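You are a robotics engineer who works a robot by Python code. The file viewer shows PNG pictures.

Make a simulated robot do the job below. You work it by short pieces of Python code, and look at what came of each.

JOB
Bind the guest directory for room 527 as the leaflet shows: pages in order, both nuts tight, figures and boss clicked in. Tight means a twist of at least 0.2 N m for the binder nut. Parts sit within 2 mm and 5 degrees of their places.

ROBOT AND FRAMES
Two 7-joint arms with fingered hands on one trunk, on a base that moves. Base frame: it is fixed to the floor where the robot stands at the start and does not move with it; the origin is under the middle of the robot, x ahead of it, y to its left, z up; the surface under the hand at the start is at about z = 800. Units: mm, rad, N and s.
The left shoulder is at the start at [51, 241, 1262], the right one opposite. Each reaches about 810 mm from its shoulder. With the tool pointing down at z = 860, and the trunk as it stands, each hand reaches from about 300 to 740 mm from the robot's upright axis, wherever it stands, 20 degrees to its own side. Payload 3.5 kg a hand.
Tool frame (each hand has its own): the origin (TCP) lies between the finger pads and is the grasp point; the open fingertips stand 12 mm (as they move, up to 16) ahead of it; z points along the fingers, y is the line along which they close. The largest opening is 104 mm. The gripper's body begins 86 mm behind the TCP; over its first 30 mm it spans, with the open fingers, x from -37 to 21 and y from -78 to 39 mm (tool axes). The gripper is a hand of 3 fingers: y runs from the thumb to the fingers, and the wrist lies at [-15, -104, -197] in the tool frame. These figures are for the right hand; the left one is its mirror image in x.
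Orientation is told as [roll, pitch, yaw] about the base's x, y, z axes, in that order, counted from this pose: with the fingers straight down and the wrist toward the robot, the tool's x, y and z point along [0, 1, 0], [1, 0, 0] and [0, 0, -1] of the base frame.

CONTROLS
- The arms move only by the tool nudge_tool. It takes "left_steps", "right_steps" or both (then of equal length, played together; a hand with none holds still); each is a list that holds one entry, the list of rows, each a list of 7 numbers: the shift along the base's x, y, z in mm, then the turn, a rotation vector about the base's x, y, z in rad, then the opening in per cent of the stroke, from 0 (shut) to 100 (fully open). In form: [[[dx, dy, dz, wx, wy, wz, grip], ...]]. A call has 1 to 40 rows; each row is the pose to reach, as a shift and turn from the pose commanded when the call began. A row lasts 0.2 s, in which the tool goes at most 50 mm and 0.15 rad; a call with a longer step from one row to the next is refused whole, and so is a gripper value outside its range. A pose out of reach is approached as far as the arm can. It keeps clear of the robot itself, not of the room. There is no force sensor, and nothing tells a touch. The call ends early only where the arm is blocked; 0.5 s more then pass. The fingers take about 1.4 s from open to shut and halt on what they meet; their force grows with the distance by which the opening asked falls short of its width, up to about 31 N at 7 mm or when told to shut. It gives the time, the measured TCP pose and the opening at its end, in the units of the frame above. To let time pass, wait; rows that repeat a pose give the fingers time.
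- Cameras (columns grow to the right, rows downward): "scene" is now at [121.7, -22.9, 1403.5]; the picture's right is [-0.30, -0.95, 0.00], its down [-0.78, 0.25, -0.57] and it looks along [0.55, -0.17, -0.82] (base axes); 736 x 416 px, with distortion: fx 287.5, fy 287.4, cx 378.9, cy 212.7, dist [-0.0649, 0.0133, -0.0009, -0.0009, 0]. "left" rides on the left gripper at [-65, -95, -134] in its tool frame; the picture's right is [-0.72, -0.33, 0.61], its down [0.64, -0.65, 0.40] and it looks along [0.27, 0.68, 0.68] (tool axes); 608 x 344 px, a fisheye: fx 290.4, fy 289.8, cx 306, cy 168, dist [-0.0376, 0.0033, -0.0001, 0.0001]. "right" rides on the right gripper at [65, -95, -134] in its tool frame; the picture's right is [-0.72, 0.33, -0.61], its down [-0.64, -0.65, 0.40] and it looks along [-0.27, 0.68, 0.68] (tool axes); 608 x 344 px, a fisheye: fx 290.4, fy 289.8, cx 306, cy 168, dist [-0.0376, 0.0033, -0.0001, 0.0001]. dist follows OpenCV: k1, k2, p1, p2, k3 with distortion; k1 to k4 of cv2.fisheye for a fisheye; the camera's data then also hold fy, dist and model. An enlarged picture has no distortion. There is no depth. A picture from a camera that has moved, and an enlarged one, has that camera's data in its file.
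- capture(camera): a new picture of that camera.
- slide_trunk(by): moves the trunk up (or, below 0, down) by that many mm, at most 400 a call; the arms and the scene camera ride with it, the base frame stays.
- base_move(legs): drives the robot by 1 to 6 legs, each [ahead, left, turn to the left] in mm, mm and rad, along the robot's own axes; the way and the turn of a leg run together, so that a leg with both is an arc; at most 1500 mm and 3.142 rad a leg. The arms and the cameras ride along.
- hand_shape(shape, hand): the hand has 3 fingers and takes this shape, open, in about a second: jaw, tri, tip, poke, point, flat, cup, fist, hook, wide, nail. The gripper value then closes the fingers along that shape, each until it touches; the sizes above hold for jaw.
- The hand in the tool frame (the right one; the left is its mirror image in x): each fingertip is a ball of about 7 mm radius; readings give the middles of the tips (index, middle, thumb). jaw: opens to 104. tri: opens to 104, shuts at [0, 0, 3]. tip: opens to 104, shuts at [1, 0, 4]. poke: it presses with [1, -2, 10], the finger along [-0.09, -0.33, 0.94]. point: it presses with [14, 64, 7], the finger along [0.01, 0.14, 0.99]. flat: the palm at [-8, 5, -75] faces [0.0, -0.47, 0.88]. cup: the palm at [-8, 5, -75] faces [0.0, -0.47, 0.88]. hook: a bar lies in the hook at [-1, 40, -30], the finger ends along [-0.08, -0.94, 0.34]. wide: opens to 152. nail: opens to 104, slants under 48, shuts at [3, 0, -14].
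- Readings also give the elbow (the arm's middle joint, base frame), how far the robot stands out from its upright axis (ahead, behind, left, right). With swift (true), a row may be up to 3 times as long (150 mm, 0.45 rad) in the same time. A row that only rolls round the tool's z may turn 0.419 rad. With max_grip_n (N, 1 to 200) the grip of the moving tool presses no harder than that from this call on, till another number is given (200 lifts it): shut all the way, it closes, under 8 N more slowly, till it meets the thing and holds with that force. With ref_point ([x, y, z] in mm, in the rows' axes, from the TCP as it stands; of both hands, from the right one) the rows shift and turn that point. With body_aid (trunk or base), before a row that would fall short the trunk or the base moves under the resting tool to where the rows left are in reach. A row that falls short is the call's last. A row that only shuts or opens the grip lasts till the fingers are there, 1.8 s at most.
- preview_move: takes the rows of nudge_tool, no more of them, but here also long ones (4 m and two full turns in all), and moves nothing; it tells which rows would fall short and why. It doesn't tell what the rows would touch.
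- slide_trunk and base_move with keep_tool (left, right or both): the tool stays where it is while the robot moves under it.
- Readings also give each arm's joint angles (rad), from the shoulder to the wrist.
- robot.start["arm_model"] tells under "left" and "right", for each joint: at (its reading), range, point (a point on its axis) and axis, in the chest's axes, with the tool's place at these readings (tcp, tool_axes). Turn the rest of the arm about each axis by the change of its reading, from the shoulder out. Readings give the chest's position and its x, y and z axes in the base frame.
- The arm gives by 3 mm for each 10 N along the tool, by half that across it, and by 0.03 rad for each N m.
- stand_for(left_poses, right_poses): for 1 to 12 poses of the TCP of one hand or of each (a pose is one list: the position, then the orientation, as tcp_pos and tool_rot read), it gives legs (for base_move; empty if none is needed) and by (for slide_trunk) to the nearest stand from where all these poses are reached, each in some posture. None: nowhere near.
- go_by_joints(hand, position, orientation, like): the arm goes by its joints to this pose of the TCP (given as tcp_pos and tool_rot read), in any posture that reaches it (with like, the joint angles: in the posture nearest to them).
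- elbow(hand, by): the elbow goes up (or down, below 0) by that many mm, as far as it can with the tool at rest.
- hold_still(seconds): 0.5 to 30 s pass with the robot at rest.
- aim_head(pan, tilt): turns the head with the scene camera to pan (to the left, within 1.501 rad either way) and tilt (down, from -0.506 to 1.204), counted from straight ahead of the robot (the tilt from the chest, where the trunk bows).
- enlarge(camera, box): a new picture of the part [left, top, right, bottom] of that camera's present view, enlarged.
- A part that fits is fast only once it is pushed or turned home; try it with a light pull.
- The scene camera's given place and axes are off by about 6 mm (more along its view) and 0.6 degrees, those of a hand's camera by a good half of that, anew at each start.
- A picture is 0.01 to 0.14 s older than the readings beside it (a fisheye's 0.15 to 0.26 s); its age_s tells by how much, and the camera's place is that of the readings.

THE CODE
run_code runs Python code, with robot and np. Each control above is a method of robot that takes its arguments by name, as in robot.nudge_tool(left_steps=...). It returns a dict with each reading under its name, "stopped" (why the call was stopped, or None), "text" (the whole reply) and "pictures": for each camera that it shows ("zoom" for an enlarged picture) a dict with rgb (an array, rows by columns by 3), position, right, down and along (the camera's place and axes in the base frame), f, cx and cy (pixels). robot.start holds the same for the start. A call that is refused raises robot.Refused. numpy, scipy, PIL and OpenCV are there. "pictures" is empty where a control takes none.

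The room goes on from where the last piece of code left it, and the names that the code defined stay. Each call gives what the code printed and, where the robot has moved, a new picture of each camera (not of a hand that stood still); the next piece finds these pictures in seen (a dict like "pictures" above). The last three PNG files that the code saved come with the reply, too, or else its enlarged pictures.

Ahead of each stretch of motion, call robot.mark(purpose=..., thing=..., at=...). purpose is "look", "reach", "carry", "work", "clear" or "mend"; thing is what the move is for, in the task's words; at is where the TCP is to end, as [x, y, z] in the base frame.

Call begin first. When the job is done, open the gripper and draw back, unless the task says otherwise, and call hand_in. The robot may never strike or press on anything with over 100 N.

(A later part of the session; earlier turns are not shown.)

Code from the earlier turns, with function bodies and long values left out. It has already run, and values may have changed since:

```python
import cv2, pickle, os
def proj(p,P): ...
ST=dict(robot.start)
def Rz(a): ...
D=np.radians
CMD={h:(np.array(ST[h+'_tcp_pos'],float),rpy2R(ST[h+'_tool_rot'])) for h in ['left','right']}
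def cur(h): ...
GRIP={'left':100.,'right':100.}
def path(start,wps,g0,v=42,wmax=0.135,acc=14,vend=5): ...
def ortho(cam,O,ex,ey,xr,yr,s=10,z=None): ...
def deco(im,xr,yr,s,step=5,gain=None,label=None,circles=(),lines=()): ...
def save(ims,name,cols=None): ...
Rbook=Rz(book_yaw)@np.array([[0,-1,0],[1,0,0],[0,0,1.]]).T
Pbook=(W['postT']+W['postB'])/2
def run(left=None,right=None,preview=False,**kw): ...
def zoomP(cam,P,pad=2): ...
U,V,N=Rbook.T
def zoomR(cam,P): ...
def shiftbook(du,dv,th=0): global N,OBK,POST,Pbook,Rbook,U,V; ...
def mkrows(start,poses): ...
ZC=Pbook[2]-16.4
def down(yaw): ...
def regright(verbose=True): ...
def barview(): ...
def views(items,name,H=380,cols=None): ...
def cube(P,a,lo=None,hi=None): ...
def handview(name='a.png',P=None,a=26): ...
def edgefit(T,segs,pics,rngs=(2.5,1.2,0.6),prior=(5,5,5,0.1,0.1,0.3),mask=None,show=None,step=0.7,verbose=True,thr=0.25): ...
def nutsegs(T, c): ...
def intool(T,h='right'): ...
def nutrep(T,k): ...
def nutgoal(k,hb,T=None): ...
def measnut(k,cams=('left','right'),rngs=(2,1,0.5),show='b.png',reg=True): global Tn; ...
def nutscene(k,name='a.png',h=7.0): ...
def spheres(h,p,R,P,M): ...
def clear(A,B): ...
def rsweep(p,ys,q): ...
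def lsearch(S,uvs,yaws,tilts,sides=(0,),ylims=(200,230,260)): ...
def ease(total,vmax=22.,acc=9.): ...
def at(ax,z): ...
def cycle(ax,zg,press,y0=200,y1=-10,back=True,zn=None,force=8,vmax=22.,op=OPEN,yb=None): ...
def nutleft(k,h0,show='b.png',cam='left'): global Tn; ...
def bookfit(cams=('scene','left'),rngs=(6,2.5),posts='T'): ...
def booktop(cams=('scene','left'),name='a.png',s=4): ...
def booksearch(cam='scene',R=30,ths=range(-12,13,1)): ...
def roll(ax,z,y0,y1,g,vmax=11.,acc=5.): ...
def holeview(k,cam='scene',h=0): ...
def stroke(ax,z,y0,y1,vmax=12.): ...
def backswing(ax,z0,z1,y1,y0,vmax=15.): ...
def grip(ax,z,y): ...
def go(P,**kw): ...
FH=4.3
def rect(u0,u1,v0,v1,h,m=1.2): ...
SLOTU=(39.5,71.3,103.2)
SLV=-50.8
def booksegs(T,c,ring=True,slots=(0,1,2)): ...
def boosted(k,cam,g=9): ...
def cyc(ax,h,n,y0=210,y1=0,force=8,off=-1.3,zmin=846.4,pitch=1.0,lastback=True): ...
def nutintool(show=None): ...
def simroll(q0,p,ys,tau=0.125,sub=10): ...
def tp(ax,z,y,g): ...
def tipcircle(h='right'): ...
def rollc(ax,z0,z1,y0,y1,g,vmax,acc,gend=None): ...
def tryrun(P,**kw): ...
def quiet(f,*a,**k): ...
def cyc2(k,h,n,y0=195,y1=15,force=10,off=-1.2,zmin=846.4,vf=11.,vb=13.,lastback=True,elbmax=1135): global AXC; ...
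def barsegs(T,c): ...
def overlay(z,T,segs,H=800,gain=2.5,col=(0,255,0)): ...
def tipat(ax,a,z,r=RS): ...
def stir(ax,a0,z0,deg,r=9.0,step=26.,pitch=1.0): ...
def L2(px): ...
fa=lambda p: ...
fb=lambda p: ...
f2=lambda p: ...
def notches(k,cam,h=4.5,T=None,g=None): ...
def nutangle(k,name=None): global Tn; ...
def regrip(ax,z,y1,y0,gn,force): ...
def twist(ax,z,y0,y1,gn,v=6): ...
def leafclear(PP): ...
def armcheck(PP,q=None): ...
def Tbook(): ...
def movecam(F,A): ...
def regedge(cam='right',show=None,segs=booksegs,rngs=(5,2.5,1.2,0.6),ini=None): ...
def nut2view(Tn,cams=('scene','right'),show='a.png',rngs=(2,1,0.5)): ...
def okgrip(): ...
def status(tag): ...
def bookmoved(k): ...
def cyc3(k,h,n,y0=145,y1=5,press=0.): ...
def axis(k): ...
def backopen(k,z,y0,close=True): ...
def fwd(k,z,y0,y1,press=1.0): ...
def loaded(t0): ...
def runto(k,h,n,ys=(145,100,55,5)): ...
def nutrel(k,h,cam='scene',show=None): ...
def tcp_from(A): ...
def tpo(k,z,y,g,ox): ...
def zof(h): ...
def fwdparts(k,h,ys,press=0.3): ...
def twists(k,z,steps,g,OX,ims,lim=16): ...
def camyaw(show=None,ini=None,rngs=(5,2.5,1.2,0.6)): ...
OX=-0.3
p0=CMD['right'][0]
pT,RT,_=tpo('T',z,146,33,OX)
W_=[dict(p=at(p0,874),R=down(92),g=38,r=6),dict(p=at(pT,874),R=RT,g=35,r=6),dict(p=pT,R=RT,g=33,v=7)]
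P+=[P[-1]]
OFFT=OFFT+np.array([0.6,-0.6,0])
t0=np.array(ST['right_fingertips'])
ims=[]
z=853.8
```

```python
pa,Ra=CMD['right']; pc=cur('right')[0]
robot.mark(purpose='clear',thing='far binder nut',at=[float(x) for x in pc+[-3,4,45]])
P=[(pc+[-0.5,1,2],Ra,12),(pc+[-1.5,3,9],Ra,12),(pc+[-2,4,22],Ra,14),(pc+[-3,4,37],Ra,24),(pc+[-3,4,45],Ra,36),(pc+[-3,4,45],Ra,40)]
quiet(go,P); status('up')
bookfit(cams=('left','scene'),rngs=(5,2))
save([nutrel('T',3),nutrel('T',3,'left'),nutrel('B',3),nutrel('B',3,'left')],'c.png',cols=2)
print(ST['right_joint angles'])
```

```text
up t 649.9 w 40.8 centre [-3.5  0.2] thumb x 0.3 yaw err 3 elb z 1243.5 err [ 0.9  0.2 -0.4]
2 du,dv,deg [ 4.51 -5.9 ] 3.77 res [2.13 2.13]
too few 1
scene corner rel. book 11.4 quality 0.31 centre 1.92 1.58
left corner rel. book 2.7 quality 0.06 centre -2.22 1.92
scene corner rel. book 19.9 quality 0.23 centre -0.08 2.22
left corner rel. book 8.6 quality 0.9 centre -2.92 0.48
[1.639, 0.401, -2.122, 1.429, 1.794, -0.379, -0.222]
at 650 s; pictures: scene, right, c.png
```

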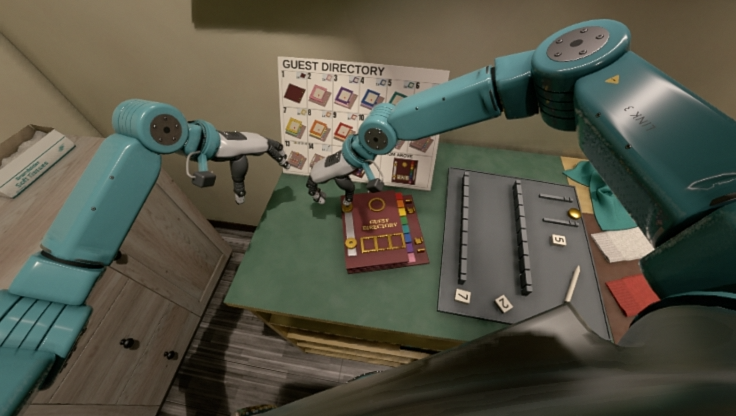

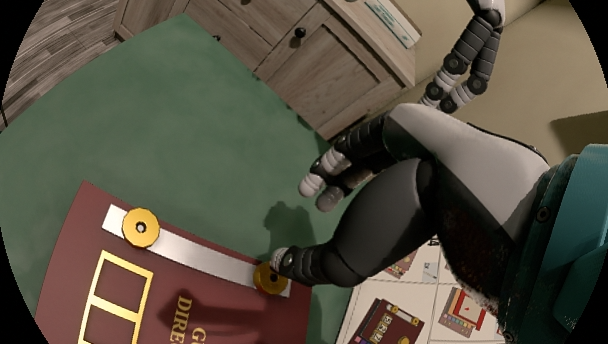

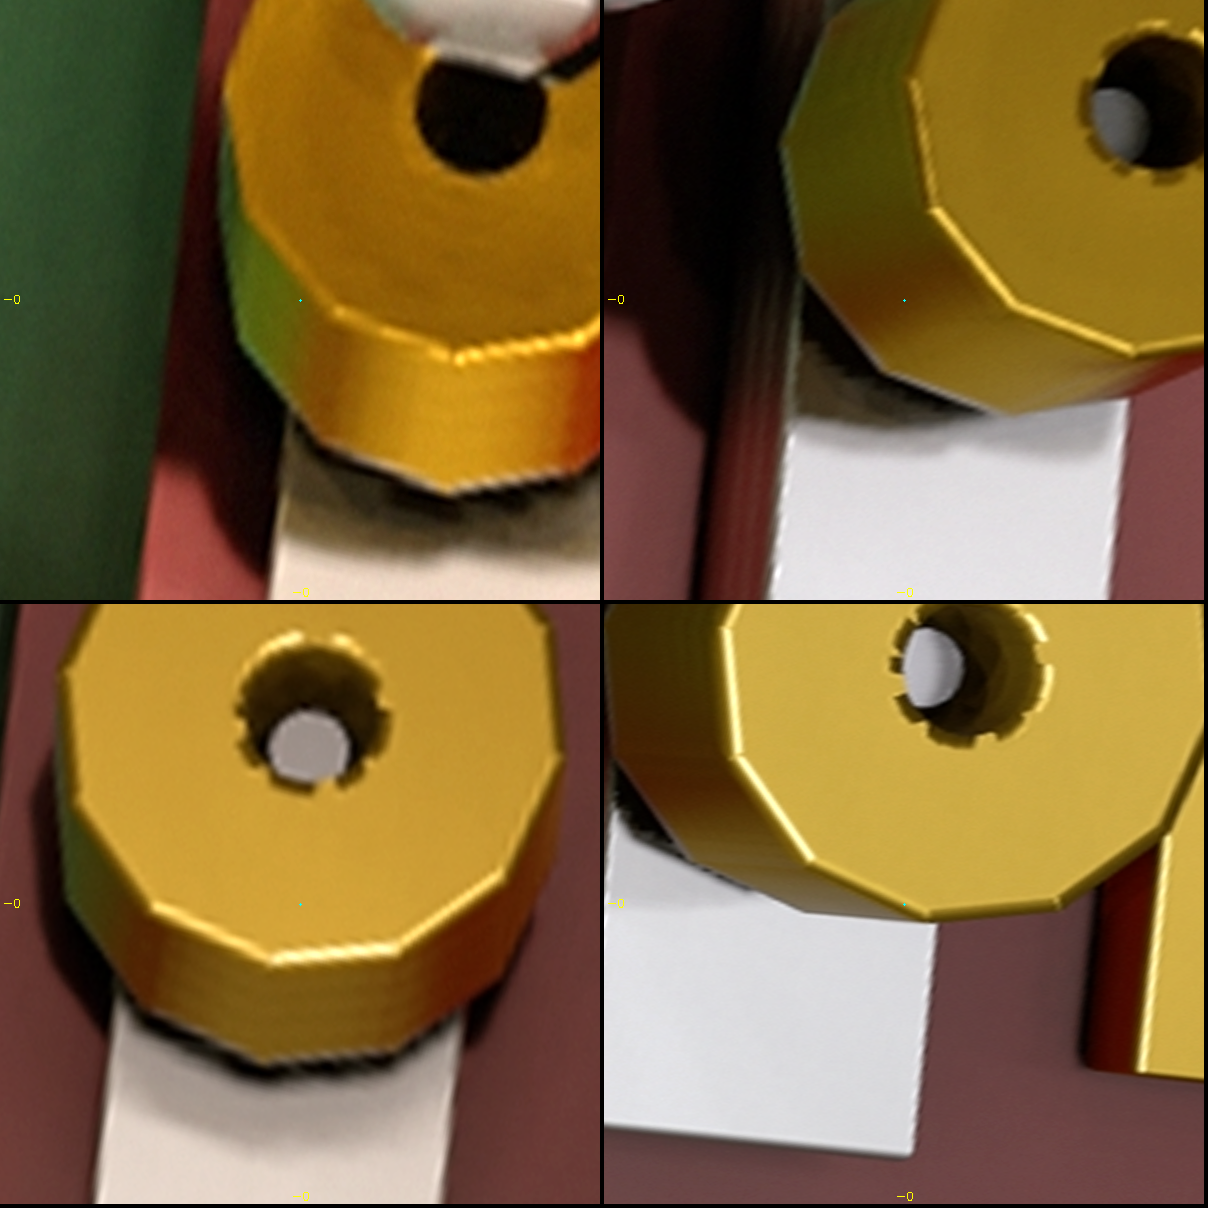

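```python
shiftbook(5.8,11.4,-np.radians(5.95))
bookfit(cams=('left','scene'),rngs=(3,1.5))
save([nutrel('T',3),nutrel('T',3,'left'),nutrel('B',3),nutrel('B',3,'left')],'c.png',cols=2)
views([('scene',[Pbook+Rbook@[a,b,-40] for a in(-40,260) for b in(-130,170)])],'b.png',H=900)
```

```text
12 du,dv,deg [-0.19  0.29] -0.27 res [0.4  0.53 0.3  0.43 0.59 0.32 0.31 0.3  0.31 0.29 0.28 0.26]
12 du,dv,deg [-0.01  0.02] -0.0 res [0.43 0.52 0.31 0.42 0.58 0.29 0.31 0.31 0.3  0.29 0.28 0.25]
Pbook [496.74  83.95 848.58] yaw 23.93 B [451.13  63.71 848.58] T [542.35 104.2  848.58]
scene corner rel. book 29.8 quality 0.38 centre -0.02 -0.12
left corner rel. book 0.2 quality 0.6 centre -0.42 0.42
scene corner rel. book 26.3 quality 0.58 centre 0.28 -0.28
left corner rel. book 26.4 quality 0.79 centre 0.18 0.28
at 650 s; pictures: c.png, b.png
```

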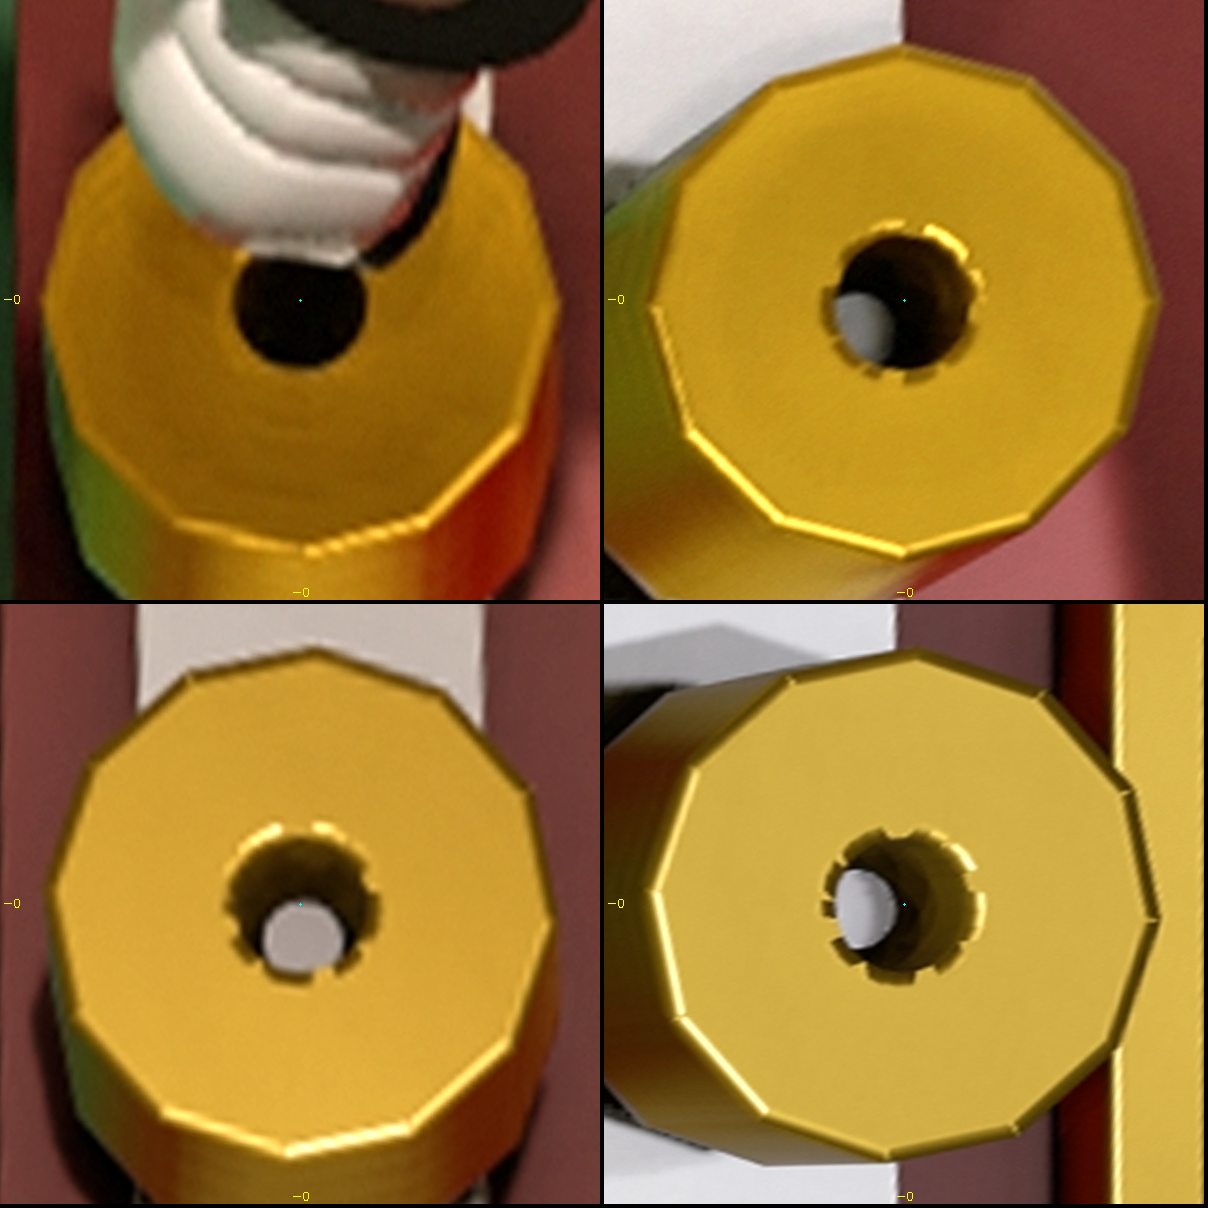

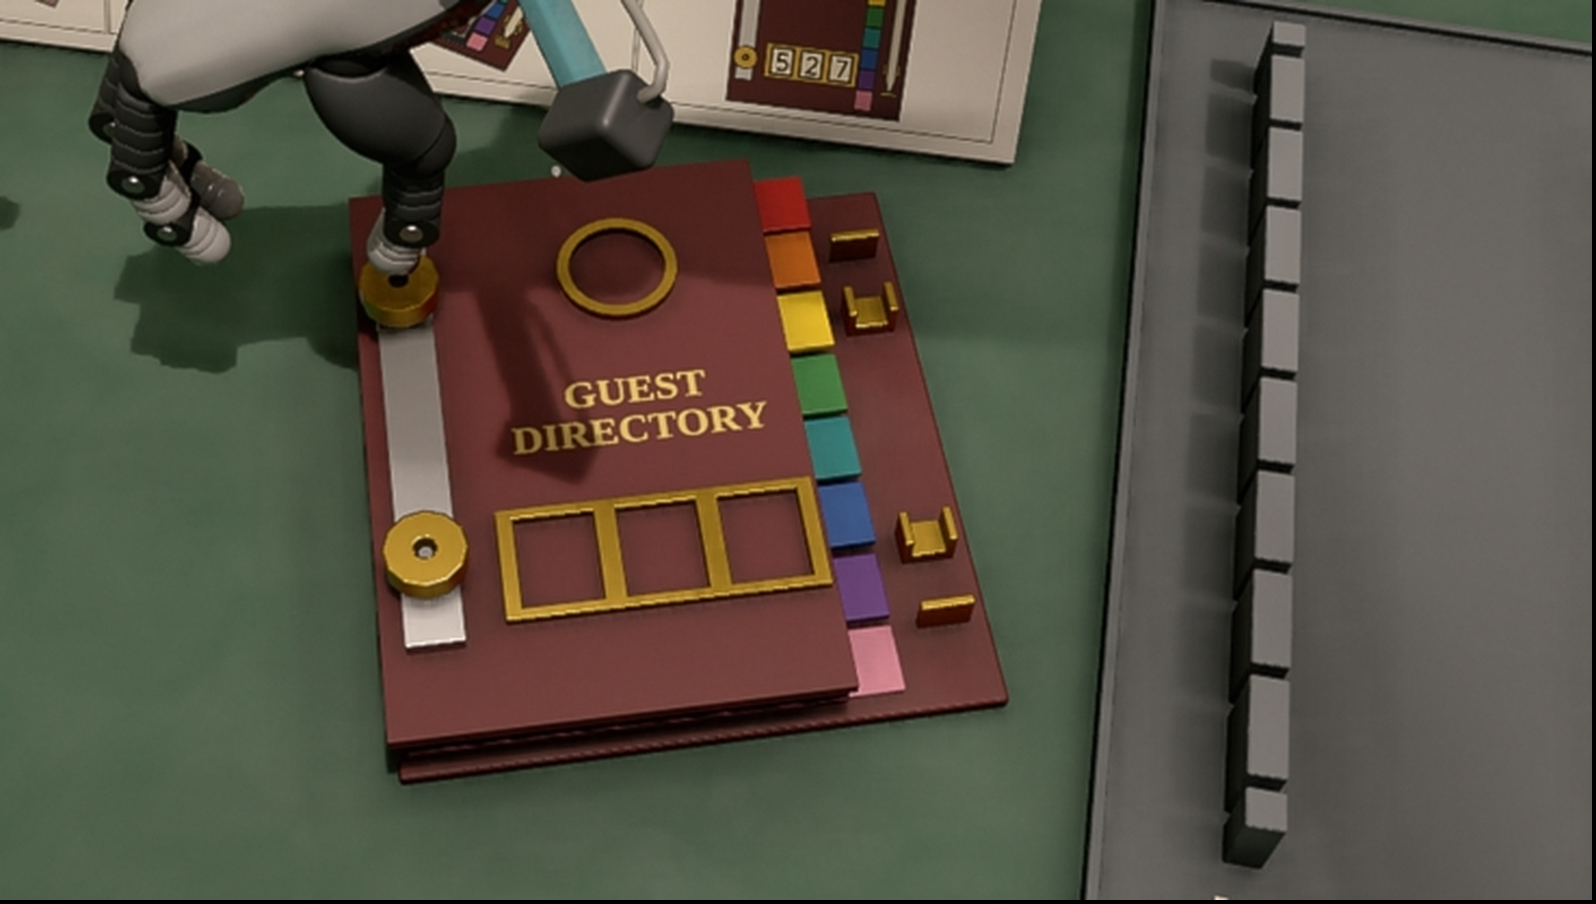

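```python
PARTS={'7':np.array([414,-195,819.5]),'2':np.array([421,-280,819.5]),'5':np.array([618,-406,819.5]),'boss':np.array([713.6,-452,819.5])}
views([('scene',cube(PARTS[k],24,-12,4)) for k in PARTS]+[('scene',[np.array([431,-404,815.])+d for d in ([-20,-20,0],[20,20,0])]+[np.array([562,-451,815.])+d for d in ([-20,-20,0],[20,20,0])])],'a.png',H=600,cols=3)
print(FH,ZC,SLOTU,SLV)
```

```text
4.3 832.1754736808167 (39.5, 71.3, 103.2) -50.8
at 650 s; pictures: a.png
```

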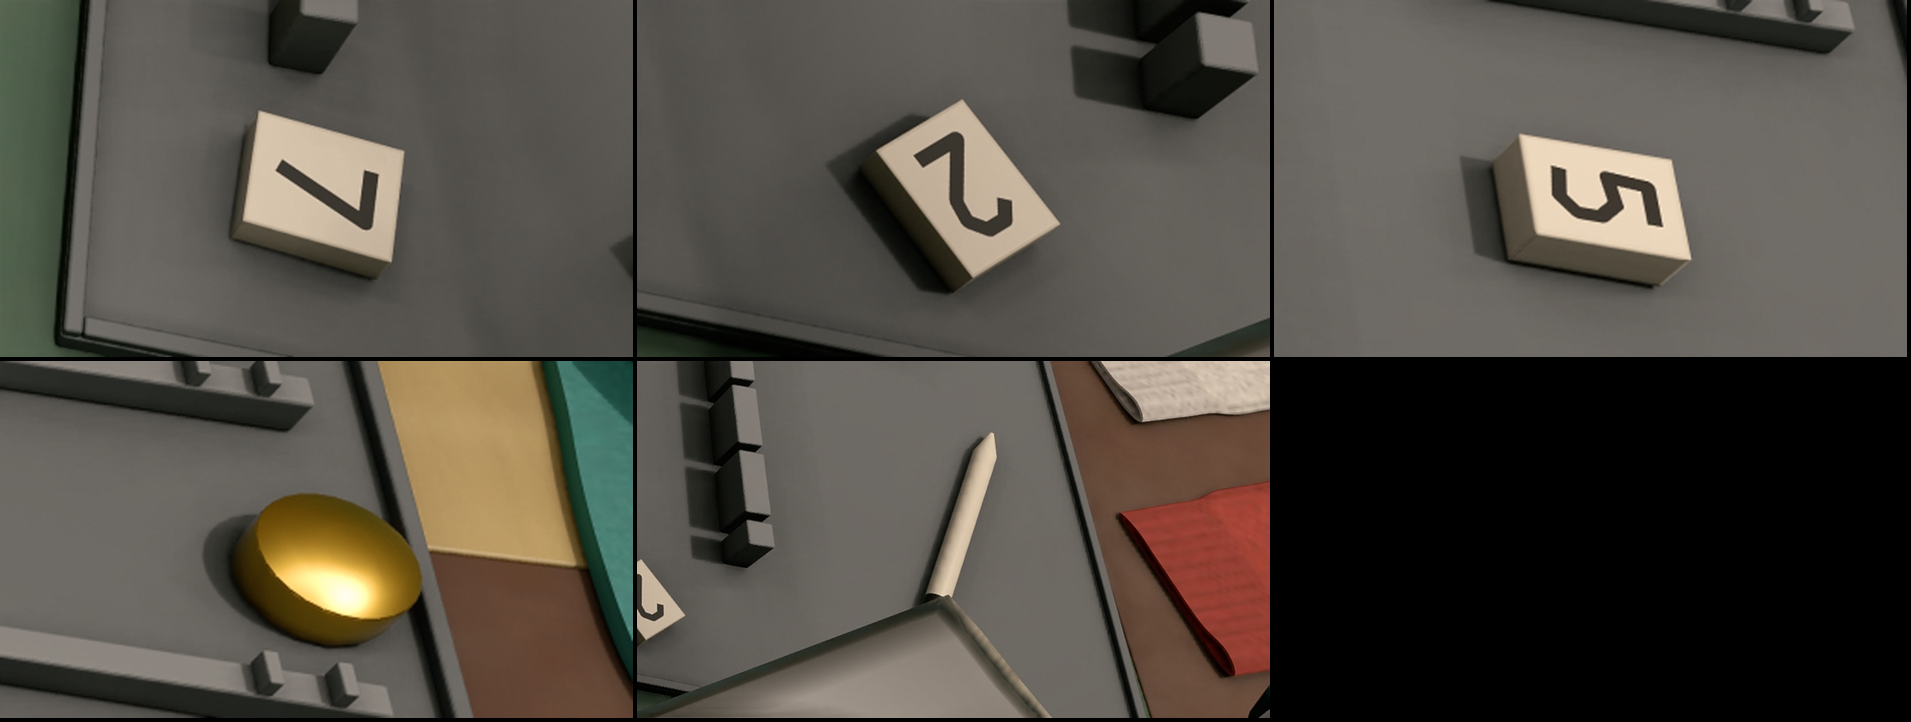

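```python
TW,TL,TH=24.,30.,11.
def tilesegs(T,c):
    cl=T[1].T@(np.array(c)-T[0]); a,b=TW/2,TL/2; C=[np.array(p,float) for p in ((-a,-b,0),(a,-b,0),(a,b,0),(-a,b,0),(-a,-b,0))]; nn=[(0,-1),(1,0),(0,1),(-1,0)]
    vis=[np.dot(nn[i],(cl-C[i])[:2])>0 for i in range(4)]; out=[]; dz=np.array([0,0,-TH])
    for i in range(4):
        p,q=C[i]*0.94+C[i+1]*0.06,C[i]*0.06+C[i+1]*0.94; out.append((p,q))
        if vis[i]: out.append((p+dz,q+dz))
        if vis[i] or vis[i-1]: out.append((C[i]+dz*0.1,C[i]+dz*0.9))
    return out
UP={'7':-91,'2':-136,'5':-85}; TT={}
ims=[]
for k in UP:
    z=zoomP('scene',cube(PARTS[k],24,-12,4)); T=(PARTS[k].copy(),Rz(D(UP[k]-90)))
    best=[]
    for th in (9,10,11,12,13):
        TH=th; T1,o=quiet(edgefit,T,tilesegs,[z],rngs=(4,2,1,0.5),prior=(5,5,0.3,0.002,0.002,0.3)); print(k,th,o.strip(),T1[0].round(1),round(np.degrees(np.arctan2(T1[1][1,1],T1[1][0,1])),1))
    TH=11; TT[k],o=quiet(edgefit,T,tilesegs,[z],rngs=(4,2,1,0.5),prior=(5,5,0.3,0.002,0.002,0.3)); ims.append(overlay(z,TT[k],tilesegs,500,1.2))
save(ims,'a.png',cols=2)
```

```text
7 9 edgefit n [157] inl 0.81 med 0.051 [ 413.8 -197.6  811. ] -97.0
7 10 edgefit n [159] inl 0.8 med 0.056 [ 414.6 -198.   809. ] -96.5
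7 11 edgefit n [140] inl 0.95 med 0.056 [ 410.4 -195.9  819.5] -98.9
7 12 edgefit n [139] inl 0.96 med 0.057 [ 410.4 -195.9  819.5] -98.9
7 13 edgefit n [202] inl 0.78 med 0.03 [ 429.3 -204.5  773.3] -93.6
2 9 edgefit n [124] inl 0.9 med 0.049 [ 452.  -307.7  738.9] -136.5
2 10 edgefit n [126] inl 0.9 med 0.048 [ 452.  -307.8  738.5] -136.6
2 11 edgefit n [128] inl 0.9 med 0.05 [ 452.1 -307.8  738.5] -136.6
2 12 edgefit n [130] inl 0.87 med 0.045 [ 452.  -307.8  738.6] -136.6
2 13 edgefit n [180] inl 0.77 med 0.051 [ 427.1 -285.5  801. ] -145.9
5 9 edgefit n [94] inl 0.93 med 0.026 [ 616.4 -406.4  819.5] -85.8
5 10 edgefit n [112] inl 0.71 med 0.032 [ 617.  -406.3  819.5] -85.8
5 11 edgefit n [110] inl 0.91 med 0.04 [ 618.6 -407.   818.3] -86.0
5 12 edgefit n [109] inl 0.9 med 0.052 [ 628.2 -413.7  806.1] -86.5
5 13 edgefit n [113] inl 0.91 med 0.052 [ 636.2 -419.2  796. ] -86.6
at 650 s; pictures: a.png
```

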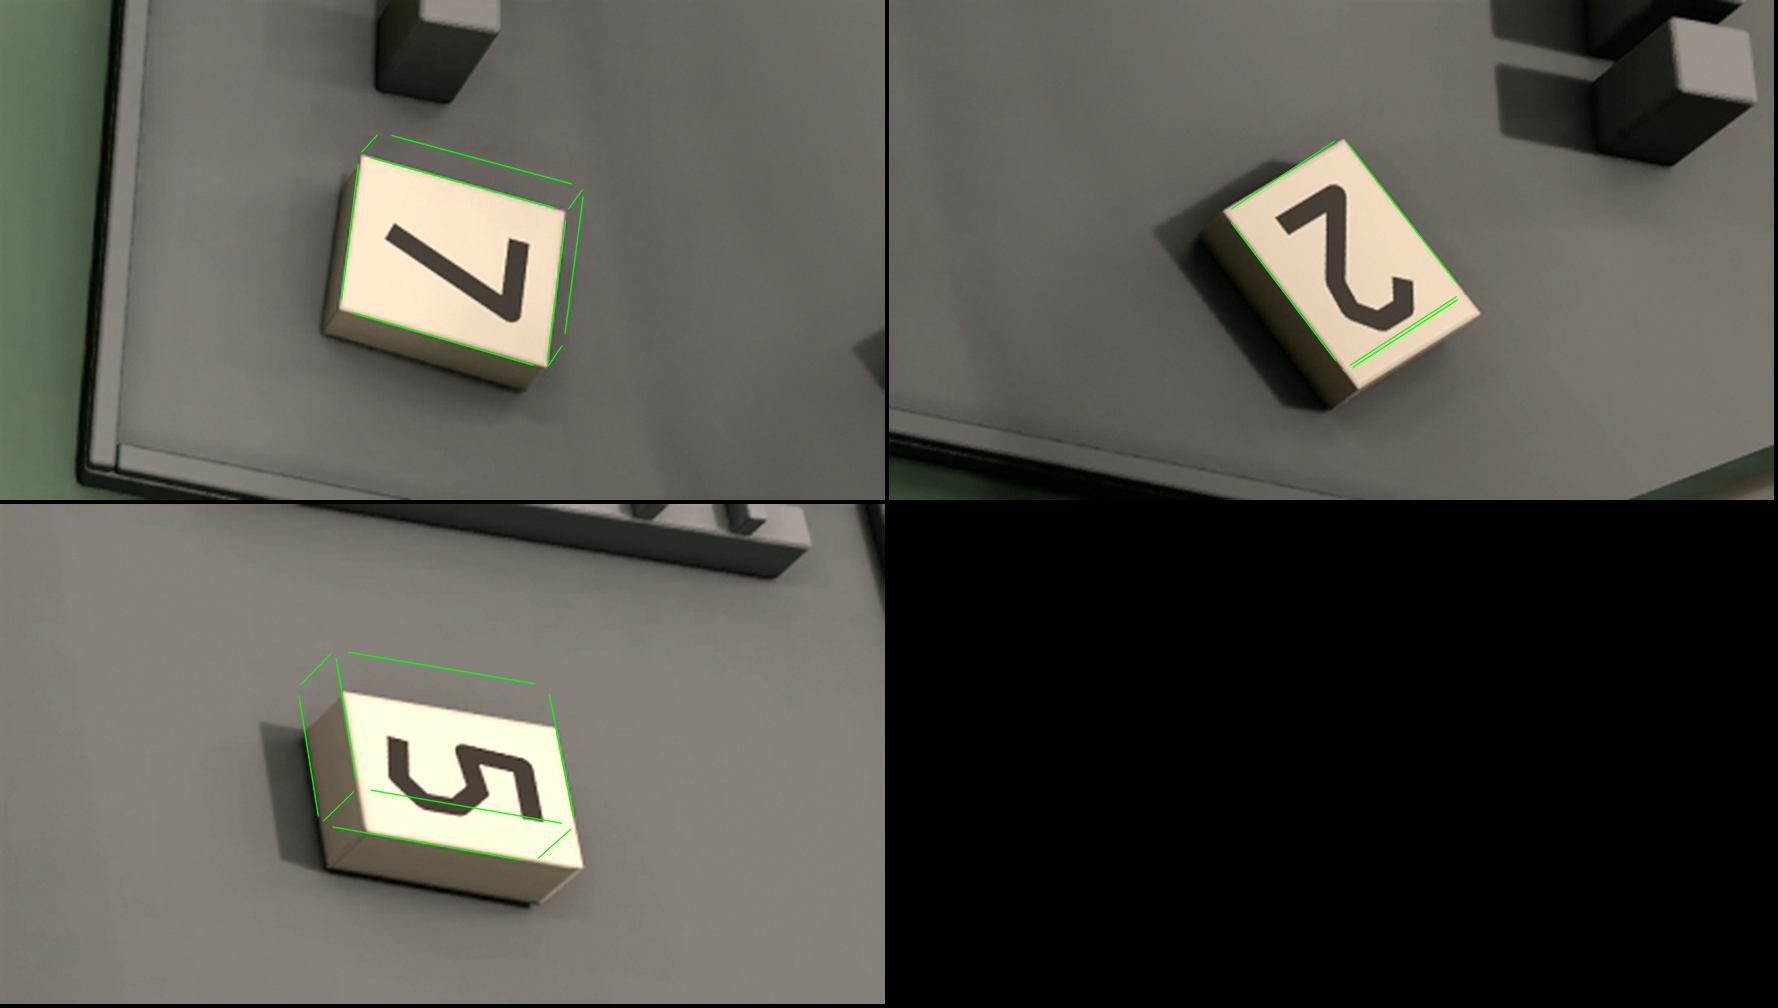

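```python
def tiletop(cam,z,P,up,zt,R_=30):
    X_=np.array([1.,0,0]);Y_=np.array([0,1.,0]); O=at(P,zt); im=ortho(cam,O,X_,Y_,(-R_,R_),(-R_,R_),10,z).astype(float).mean(2)
    thr=np.percentile(im,95)*0.82; m=cv2.morphologyEx((im>thr).astype(np.uint8),cv2.MORPH_OPEN,np.ones((5,5)))
    cs,_=cv2.findContours(m,cv2.RETR_EXTERNAL,cv2.CHAIN_APPROX_NONE); c=max(cs,key=cv2.contourArea); (cx,cy),(w,hh),a=cv2.minAreaRect(cv2.convexHull(c))
    ang=-a if w>hh else -a+90; ang=up+((ang-up+90)%180-90)
    print('top',round(max(w,hh)/10,2),round(min(w,hh)/10,2),'up',round(ang,1)); return (O+[(cx+.5)/10-R_,R_-(cy+.5)/10,0],Rz(D(ang-90)))
ims=[]
for k in UP:
    z=zoomP('scene',cube(PARTS[k],28,-12,4)); T=tiletop('scene',z,PARTS[k],UP[k],819.5)
    for th in (10,11,12,13):
        TH=th; T1,o=quiet(edgefit,T,tilesegs,[z],rngs=(1,0.5),prior=(5,5,0.05,0.001,0.001,0.3)); print(k,th,o.strip(),T1[0].round(1),round(np.degrees(np.arctan2(T1[1][1,1],T1[1][0,1])),1))
    TH=11; TT[k]=T; ims.append(overlay(z,TT[k],tilesegs,500,1.2))
save(ims,'a.png',cols=2)
```

```text
top 29.54 23.73 up -90.7
7 10 edgefit n [226] inl 0.84 med 0.096 [ 410.4 -195.9  819.5] -89.5
7 11 edgefit n [230] inl 0.95 med 0.068 [ 410.4 -195.9  819.5] -89.7
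7 12 edgefit n [230] inl 0.8 med 0.063 [ 410.5 -196.   819.5] -89.9
7 13 edgefit n [241] inl 0.9 med 0.036 [ 410.4 -196.   819.5] -90.3
top 29.62 23.5 up -136.5
2 10 edgefit n [193] inl 0.82 med 0.058 [ 416.7 -281.6  819.5] -136.5
2 11 edgefit n [237] inl 0.96 med 0.085 [ 416.8 -281.6  819.5] -135.8
2 12 edgefit n [237] inl 0.79 med 0.061 [ 416.8 -281.6  819.5] -136.0
2 13 edgefit n [238] inl 0.93 med 0.058 [ 416.8 -281.6  819.5] -136.0
top 29.46 23.72 up -85.9
5 10 edgefit n [228] inl 0.67 med 0.055 [ 610.2 -406.6  819.5] -85.5
5 11 edgefit n [232] inl 0.94 med 0.023 [ 610.3 -406.7  819.5] -85.5
5 12 edgefit n [234] inl 0.88 med 0.049 [ 610.3 -406.7  819.5] -85.5
5 13 edgefit n [235] inl 0.65 med 0.072 [ 610.3 -406.7  819.5] -85.4
at 650 s; pictures: a.png
```

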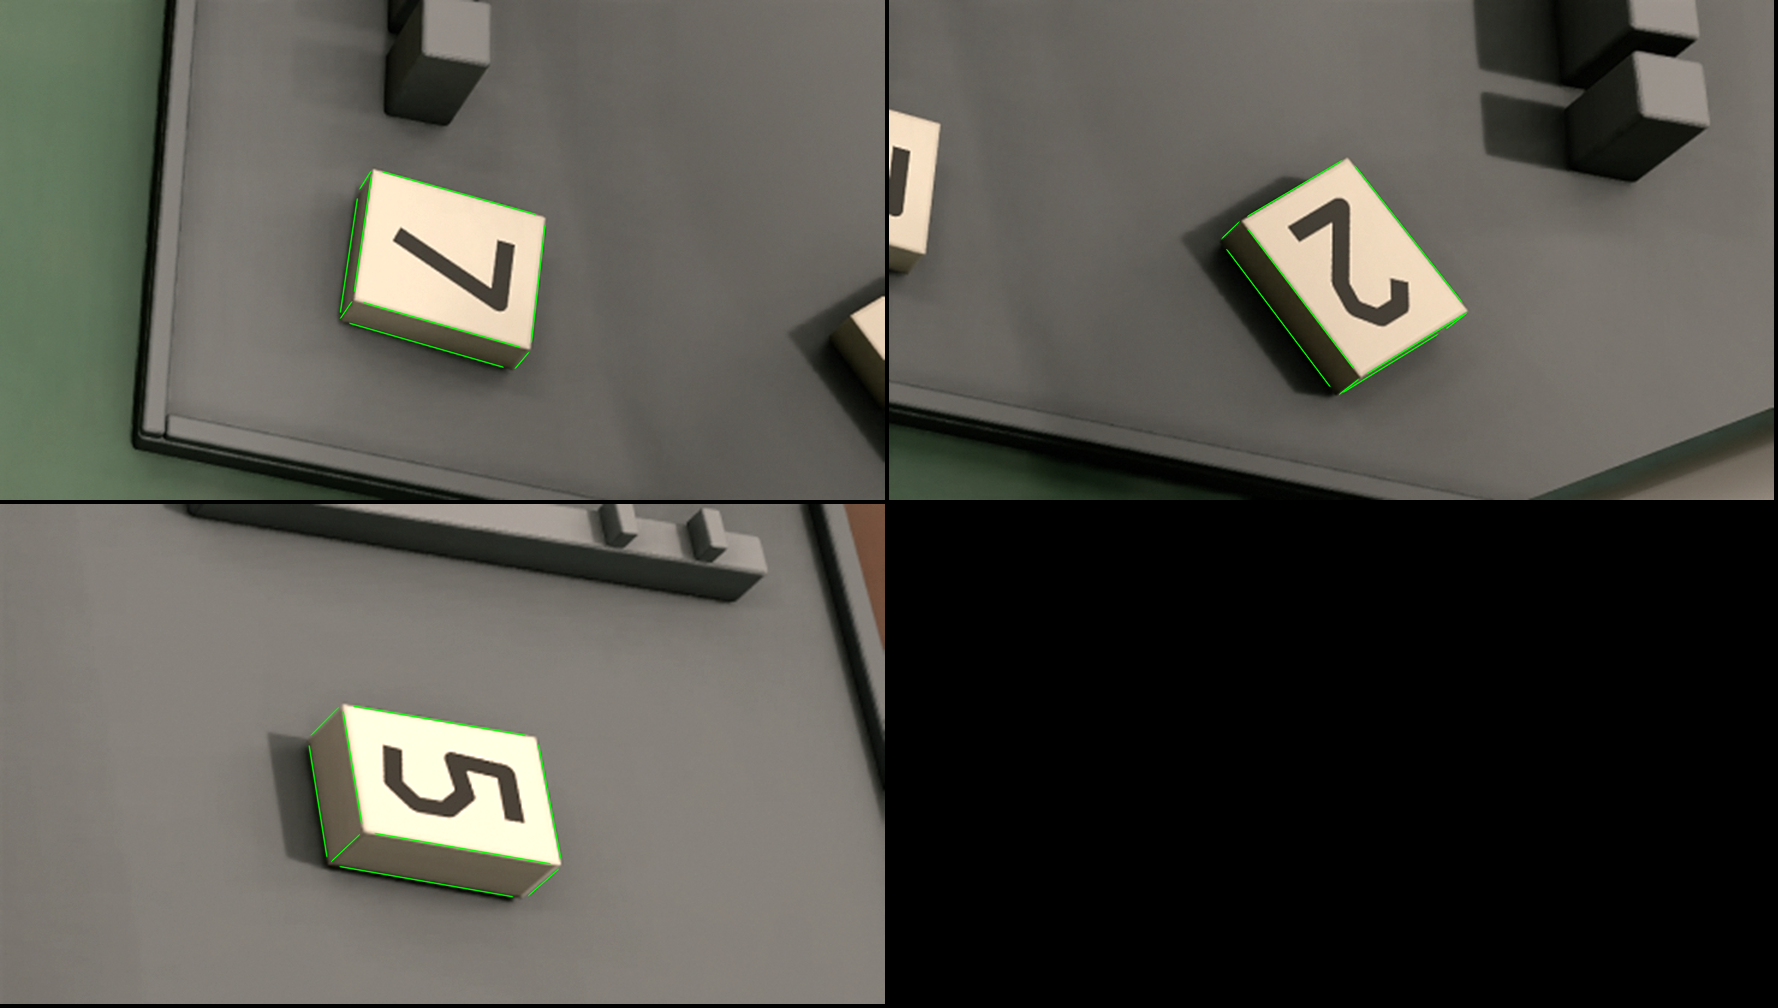

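```python
X_=np.array([1.,0,0]);Y_=np.array([0,1.,0])
O=np.array([0,0,808.5]); 
im=ortho('scene',O,-Y_,X_,(130,520),(360,790),3); 
save([deco(im,(130,520),(360,790),3,20)],'a.png')
def slotT(i,dz=0): return (at(Pbook+U*SLOTU[i]+V*SLV,ZC+TH+dz),Rbook.copy())
BY=np.degrees(np.arctan2(V[1],V[0]))
print([slotT(i)[0].round(1) for i in range(3)],BY)
def seq(wps,start=None,v=42):
    return path(start or CMD['right'],wps,GRIP['right'],v=v)
for k,i in (('7',2),('2',1),('5',0)):
  for flip in (180,0):
    up=np.degrees(np.arctan2(TT[k][1][1,1],TT[k][1][0,1])); y0=up+flip; y1=BY+flip; p=TT[k][0]; s=slotT(i)[0]
    W_=[dict(p=at(p,900),R=down((98+y0)/2),r=20),dict(p=at(p,870),R=down(y0)),dict(p=at(p,822),R=down(y0)),dict(p=at(p,880),R=down(y0),r=20),dict(p=at((p+s)/2,890),R=down((y0+y1)/2),r=20),dict(p=at(s,880),R=down(y1),r=10),dict(p=at(s,846),R=down(y1))]
    P=seq(W_); print(k,round(y0),round(y1),len(P)); armcheck(P)
    rows=mkrows(CMD['right'],P); rows=rows[::2]+[rows[-1]]; run(right=rows,preview=True)
```

```text
[array([466.3,  27.2, 843.2]), array([479.2,  -1.8, 843.2]), array([492.2, -31. , 843.2])] 23.933162857232016
7 89 204 33
left clear 56 leaflet 125 ik err 0.2 max joint speed 2.0 min|q6| 0.22 q end [ 1.49  0.34 -2.11  1.15  2.22 -1.38 -2.36] elbow [ 520. -199. 1200.]
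18 rows; every row is in reach
7 -91 24 49
left clear 53 leaflet 151 ik err 184.9 max joint speed 2.6 min|q6| 0.21 q end [ 1.46  0.61 -2.19  2.08  0.37 -1.31  2.11] elbow [ 535. -280. 1196.]
26 rows; right hand would fall short: row 6, 7, 8, 9, 10, 11, 12, 13, 14, 15, 16, 17, 18, 19, 20, 21 (row 6: joint 4 at its end (1 is at the shoulder); short by 16.0 mm and 0.07 rad; another posture of the arm reaches the last pose; with body_aid the robot looks for a place from which the rows are in reach)
2 43 204 43
left clear 57 leaflet 133 ik err 77.5 max joint speed 2.5 min|q6| 0.23 q end [ 1.29  0.31 -1.72  1.07  1.91 -1.57 -2.24] elbow [ 504. -195. 1153.]
23 rows; right hand would fall short: row 11 (row 11: joint 4 at its end (1 is at the shoulder); short by 8.0 mm and 0.017 rad; another posture of the arm reaches the last pose; with body_aid the robot looks for a place from which the rows are in reach)
2 -137 24 60
left clear 53 leaflet 156 ik err 334.5 max joint speed 2.6 min|q6| 0.21 q end [ 1.44  0.51 -2.15  2.02  0.42 -1.35  2.11] elbow [ 530. -251. 1189.]
31 rows; right hand would fall short: row 6, 7, 8, 9, 10, 11, 12, 13, 14, 15, 16, 17, 18, 19, 20, 21, 22, 23, 24, 25, 26 (row 6: joint 4 at its end (1 is at the shoulder); short by 7.0 mm and 0.035 rad; another posture of the arm reaches the last pose; with body_aid the robot looks for a place from which the rows are in reach)
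5 94 204 37
left clear 57 leaflet 141 ik err 7.0 max joint speed 1.1 min|q6| 0.32 q end [ 1.43  0.16 -2.04  0.97  2.22 -1.43 -2.32] elbow [ 494. -151. 1183.]
20 rows; every row is in reach
5 -86 24 48
left clear 57 leaflet 131 ik err 0.0 max joint speed 2.3 min|q6| 0.21 q end [ 1.59  0.3  -2.32  1.96  0.55 -1.27  2.31] elbow [ 520. -187. 1225.]
25 rows; every row is in reach
at 650 s; pictures: scene, a.png
```

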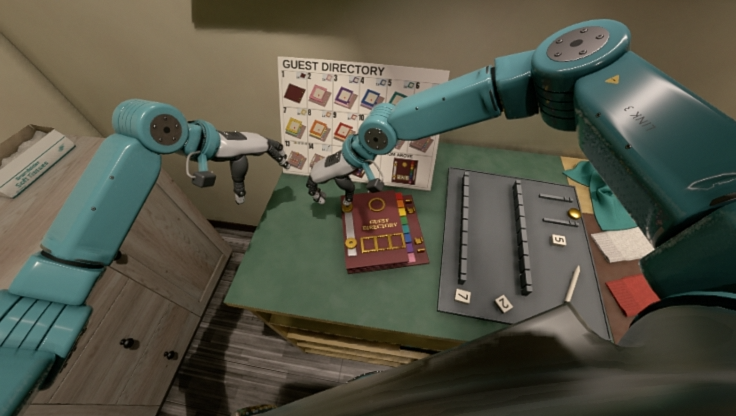

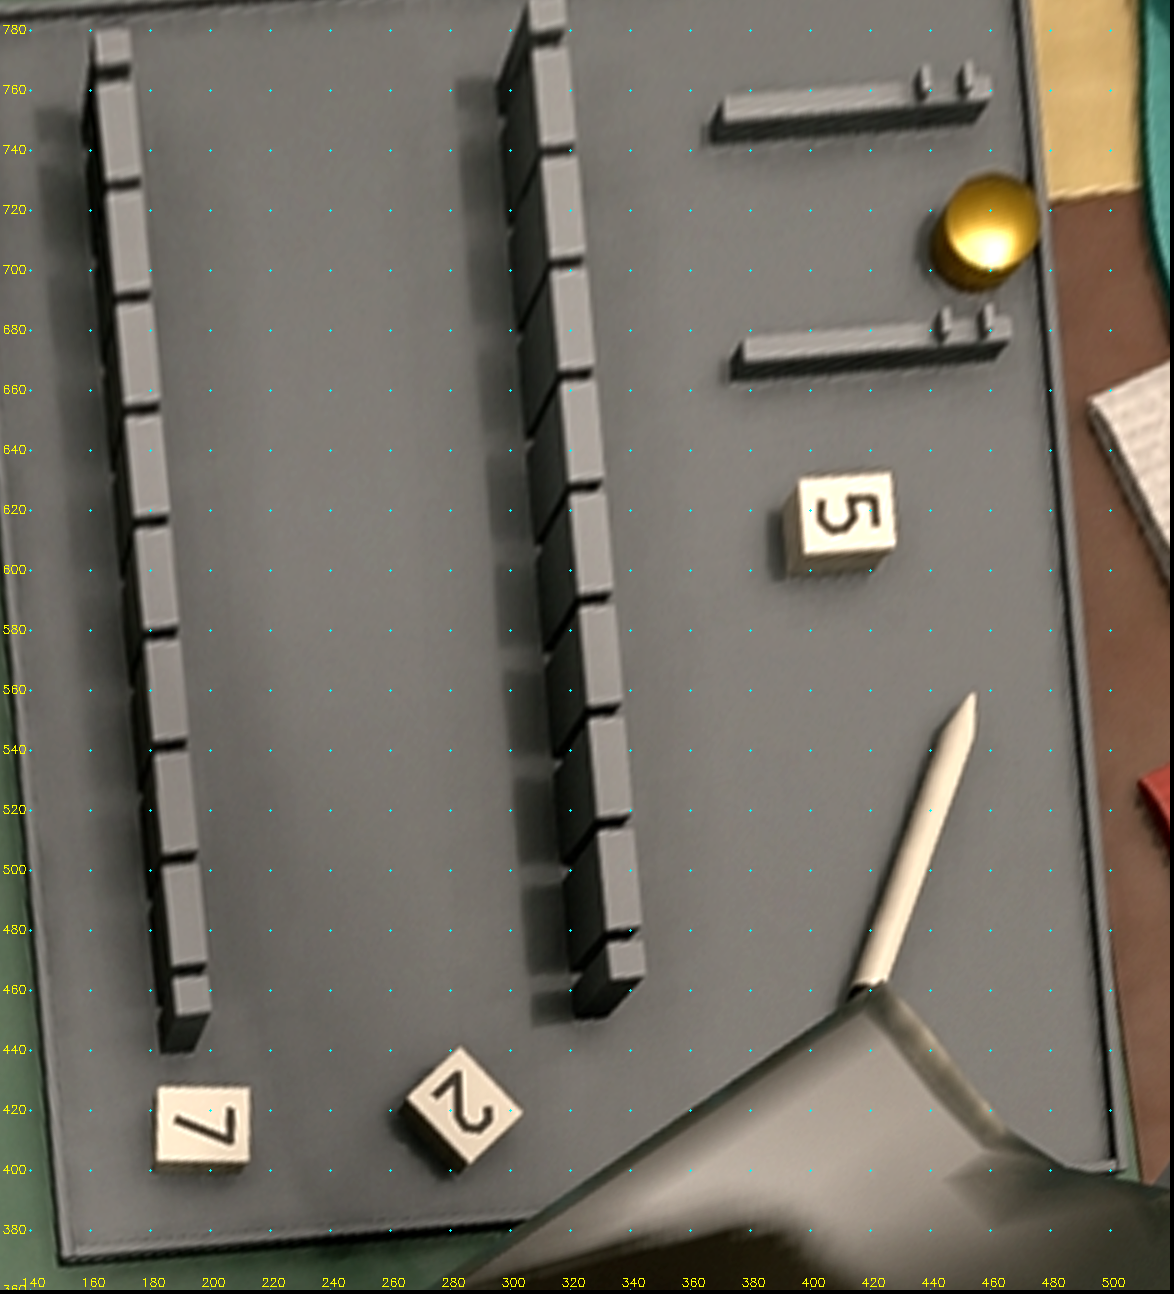

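```python
def upof(T): return np.degrees(np.arctan2(T[1][1,1],T[1][0,1]))
TCEN=np.array([-2.0,0,0])   # tile centre in the tool frame: between the two fingers
def graspP(T,y,dz): R=down(y); return at(T[0],T[0][2]+dz)-R@TCEN,R
y0=upof(TT['5'])+180; ph,Rh=graspP(TT['5'],y0,26)
P=seq([dict(p=at(ph,895)+[-10,30,0],R=Rh,g=48,r=45),dict(p=ph,R=Rh,g=48,v=20)]); P+=[P[-1]]
armcheck(P)
if run(right=mkrows(CMD['right'],P),preview=True):
    robot.mark(purpose='reach',thing='figure 5',at=[float(x) for x in graspP(TT['5'],y0,2.5)[0]])
    go(P,max_grip_n=10)
    z=zoomR('right',cube(TT['5'][0],30,-12,3)); T=tiletop('right',z,TT['5'][0],-85.5,819.5); print(T[0])
    save([overlay(z,T,tilesegs,800,1.2)],'a.png')
```

```text
left clear 56 leaflet 144 ik err 0.0 max joint speed 0.9 min|q6| 0.31 q end [ 1.58  1.54 -2.35  1.3   2.76 -0.86 -2.05] elbow [ 433. -529. 1240.]
18 rows; every row is in reach
right t 653.7 tcp [ 609.6 -408.   844.7] err [ 1.21 -1.09 -0.8 ] mrad [-2. -4.  0.] w 49.0 q [ 1.36  1.55 -2.12  1.31  2.75 -0.86 -2.04] elb [433.5, -532.5, 1239.8] chestz 1264.2 stop None
top 29.07 23.53 up -85.3
[ 615.63 -410.79  819.5 ]
at 654 s; pictures: scene, right, a.png
```

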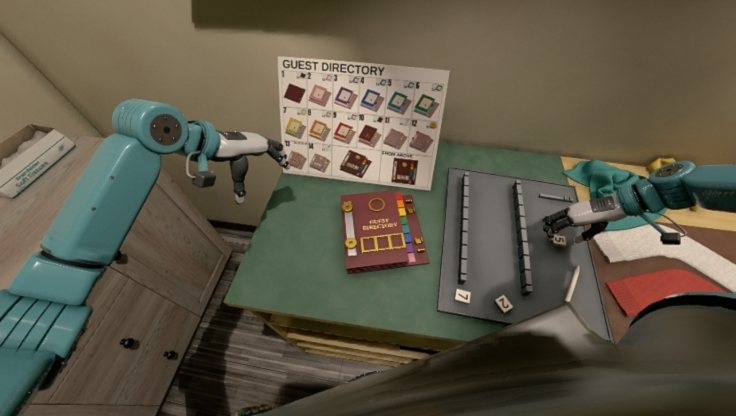

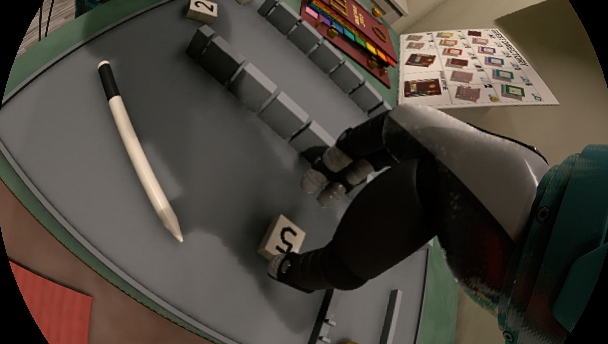

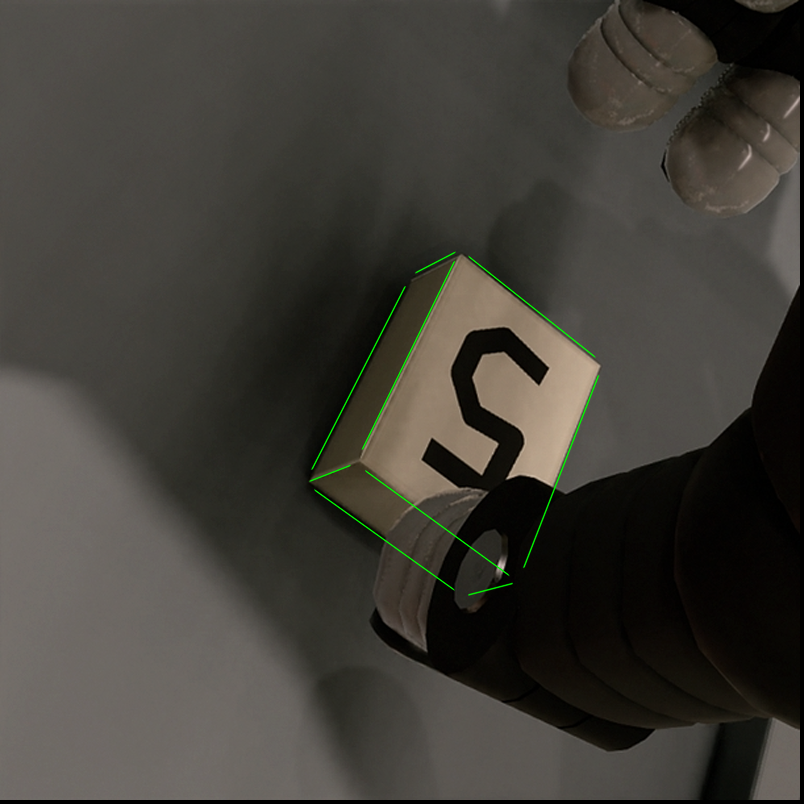

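```python
def notdark(z,P):
    uv=proj(z,P); g=cv2.GaussianBlur(z['rgb'].astype(np.float32).mean(2),(0,0),2); mn=cv2.erode(g,np.ones((1,1)))
    return np.ones(len(P),bool)
def thumbmask(z,P):
    """False where the thumb or its base hides the point"""
    p,R=cur('right'); t=np.array(ST['right_fingertips'][2],float); o=np.array(z['position']); ok=np.ones(len(P),bool)
    chain=[(t+[0,0,1.5],9.5),(t+[0,-6,-8],11),(t+[-1,-11,-17],12),(t+[-2,-15,-27],13),(t+[-3,-18,-38],15),(t+[-4,-18,-50],19)]
    chain+=[(np.array(f,float),8.) for f in ST['right_fingertips'][:2]]+[(np.array(f,float)+[0,4,-6],8.5) for f in ST['right_fingertips'][:2]]
    d=P-o; L_=np.linalg.norm(d,axis=1); d=d/L_[:,None]
    for c,r in chain:
        c=p+R@c-o; s=d@c; ok&=~((np.linalg.norm(c-d*s[:,None],axis=1)<r)&(s<L_+2))
    return ok
for TH in (10,11,12):
    T1=edgefit(T,tilesegs,[z],rngs=(1.5,0.8,0.4),prior=(5,5,6,0.004,0.004,0.3),mask=thumbmask,show='a.png' if TH==11 else None,thr=0.15); print(TH,T1[0],round(upof(T1),2))
TH=11
```

```text
edgefit n [172] inl 0.92 med 0.017
10 [ 616.33 -409.99  817.77] -85.56
edgefit n [177] inl 0.98 med 0.016
11 [ 617.25 -408.41  815.6 ] -85.49
edgefit n [179] inl 0.91 med 0.03
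12 [ 617.94 -407.1   813.8 ] -85.22
at 654 s; pictures: a.png
```

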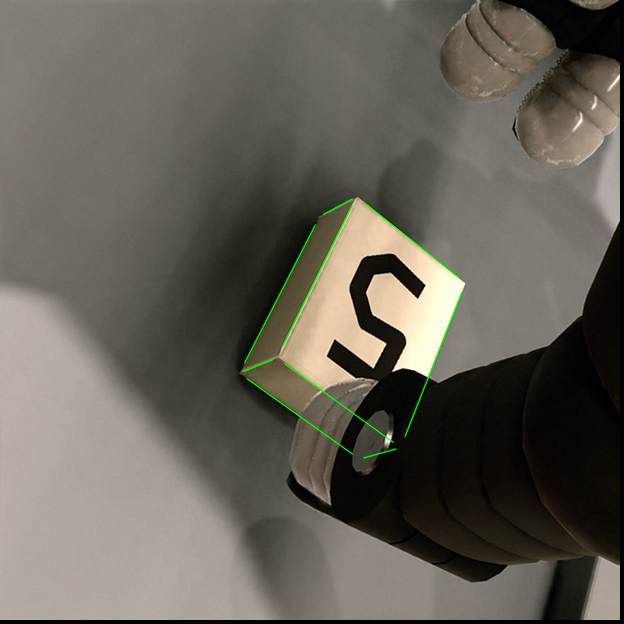

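```python
T5=(np.array([616.5,-409.6,817.3]),T1[1]); y0=upof(T5)+180
pg,Rg=graspP(T5,y0,4.0); pg=pg-np.array([0.5,-0.4,0])
P=seq([dict(p=at(pg,833),R=Rg,g=44,r=6),dict(p=pg,R=Rg,g=42,v=7)],v=14); P+=[P[-1]]
go(P,max_grip_n=10)
def tilefit(T,show='a.png',rngs=(2.5,1.2,0.6,0.4),prior=(5,5,3,0.03,0.03,0.3)):
    z=zoomR('right',cube(T[0],26,-12,3)); T=edgefit(T,tilesegs,[z],rngs=rngs,prior=prior,mask=thumbmask,show=show,thr=0.15)
    p,R=cur('right'); n=R.T@T[1][:,2]; y=R.T@T[1][:,1]; print('tile',T[0].round(2),'up',round(upof(T),2),'| in tool',(R.T@(T[0]-p)).round(2),'tilt',np.degrees(n[:2]).round(2),'yaw',round(np.degrees(np.arctan2(y[0],-y[1])),2)); return T
T5=tilefit(T5,prior=(5,5,3,0.004,0.004,0.3)); print(ST['right_fingertips'])
```

```text
right t 654.8 tcp [ 614.7 -410.1  820.8] err [ 0.69 -0.73 -0.5 ] mrad [-1. -1.  2.] w 44.0 q [ 1.21  1.45 -2.07  1.18  2.88 -0.88 -2.16] elb [448.9, -515.1, 1226.5] chestz 1264.2 stop None
edgefit n [218] inl 0.97 med 0.01
tile [ 616.24 -408.01  818.69] up -85.72 | in tool [-1.71  1.96  2.11] tilt [0.49 0.23] yaw 0.61
[[6.0, 28.6, 3.7], [-10.8, 28.5, 4.4], [0.2, -28.7, 3.2]]
at 655 s; pictures: scene, right, a.png
```

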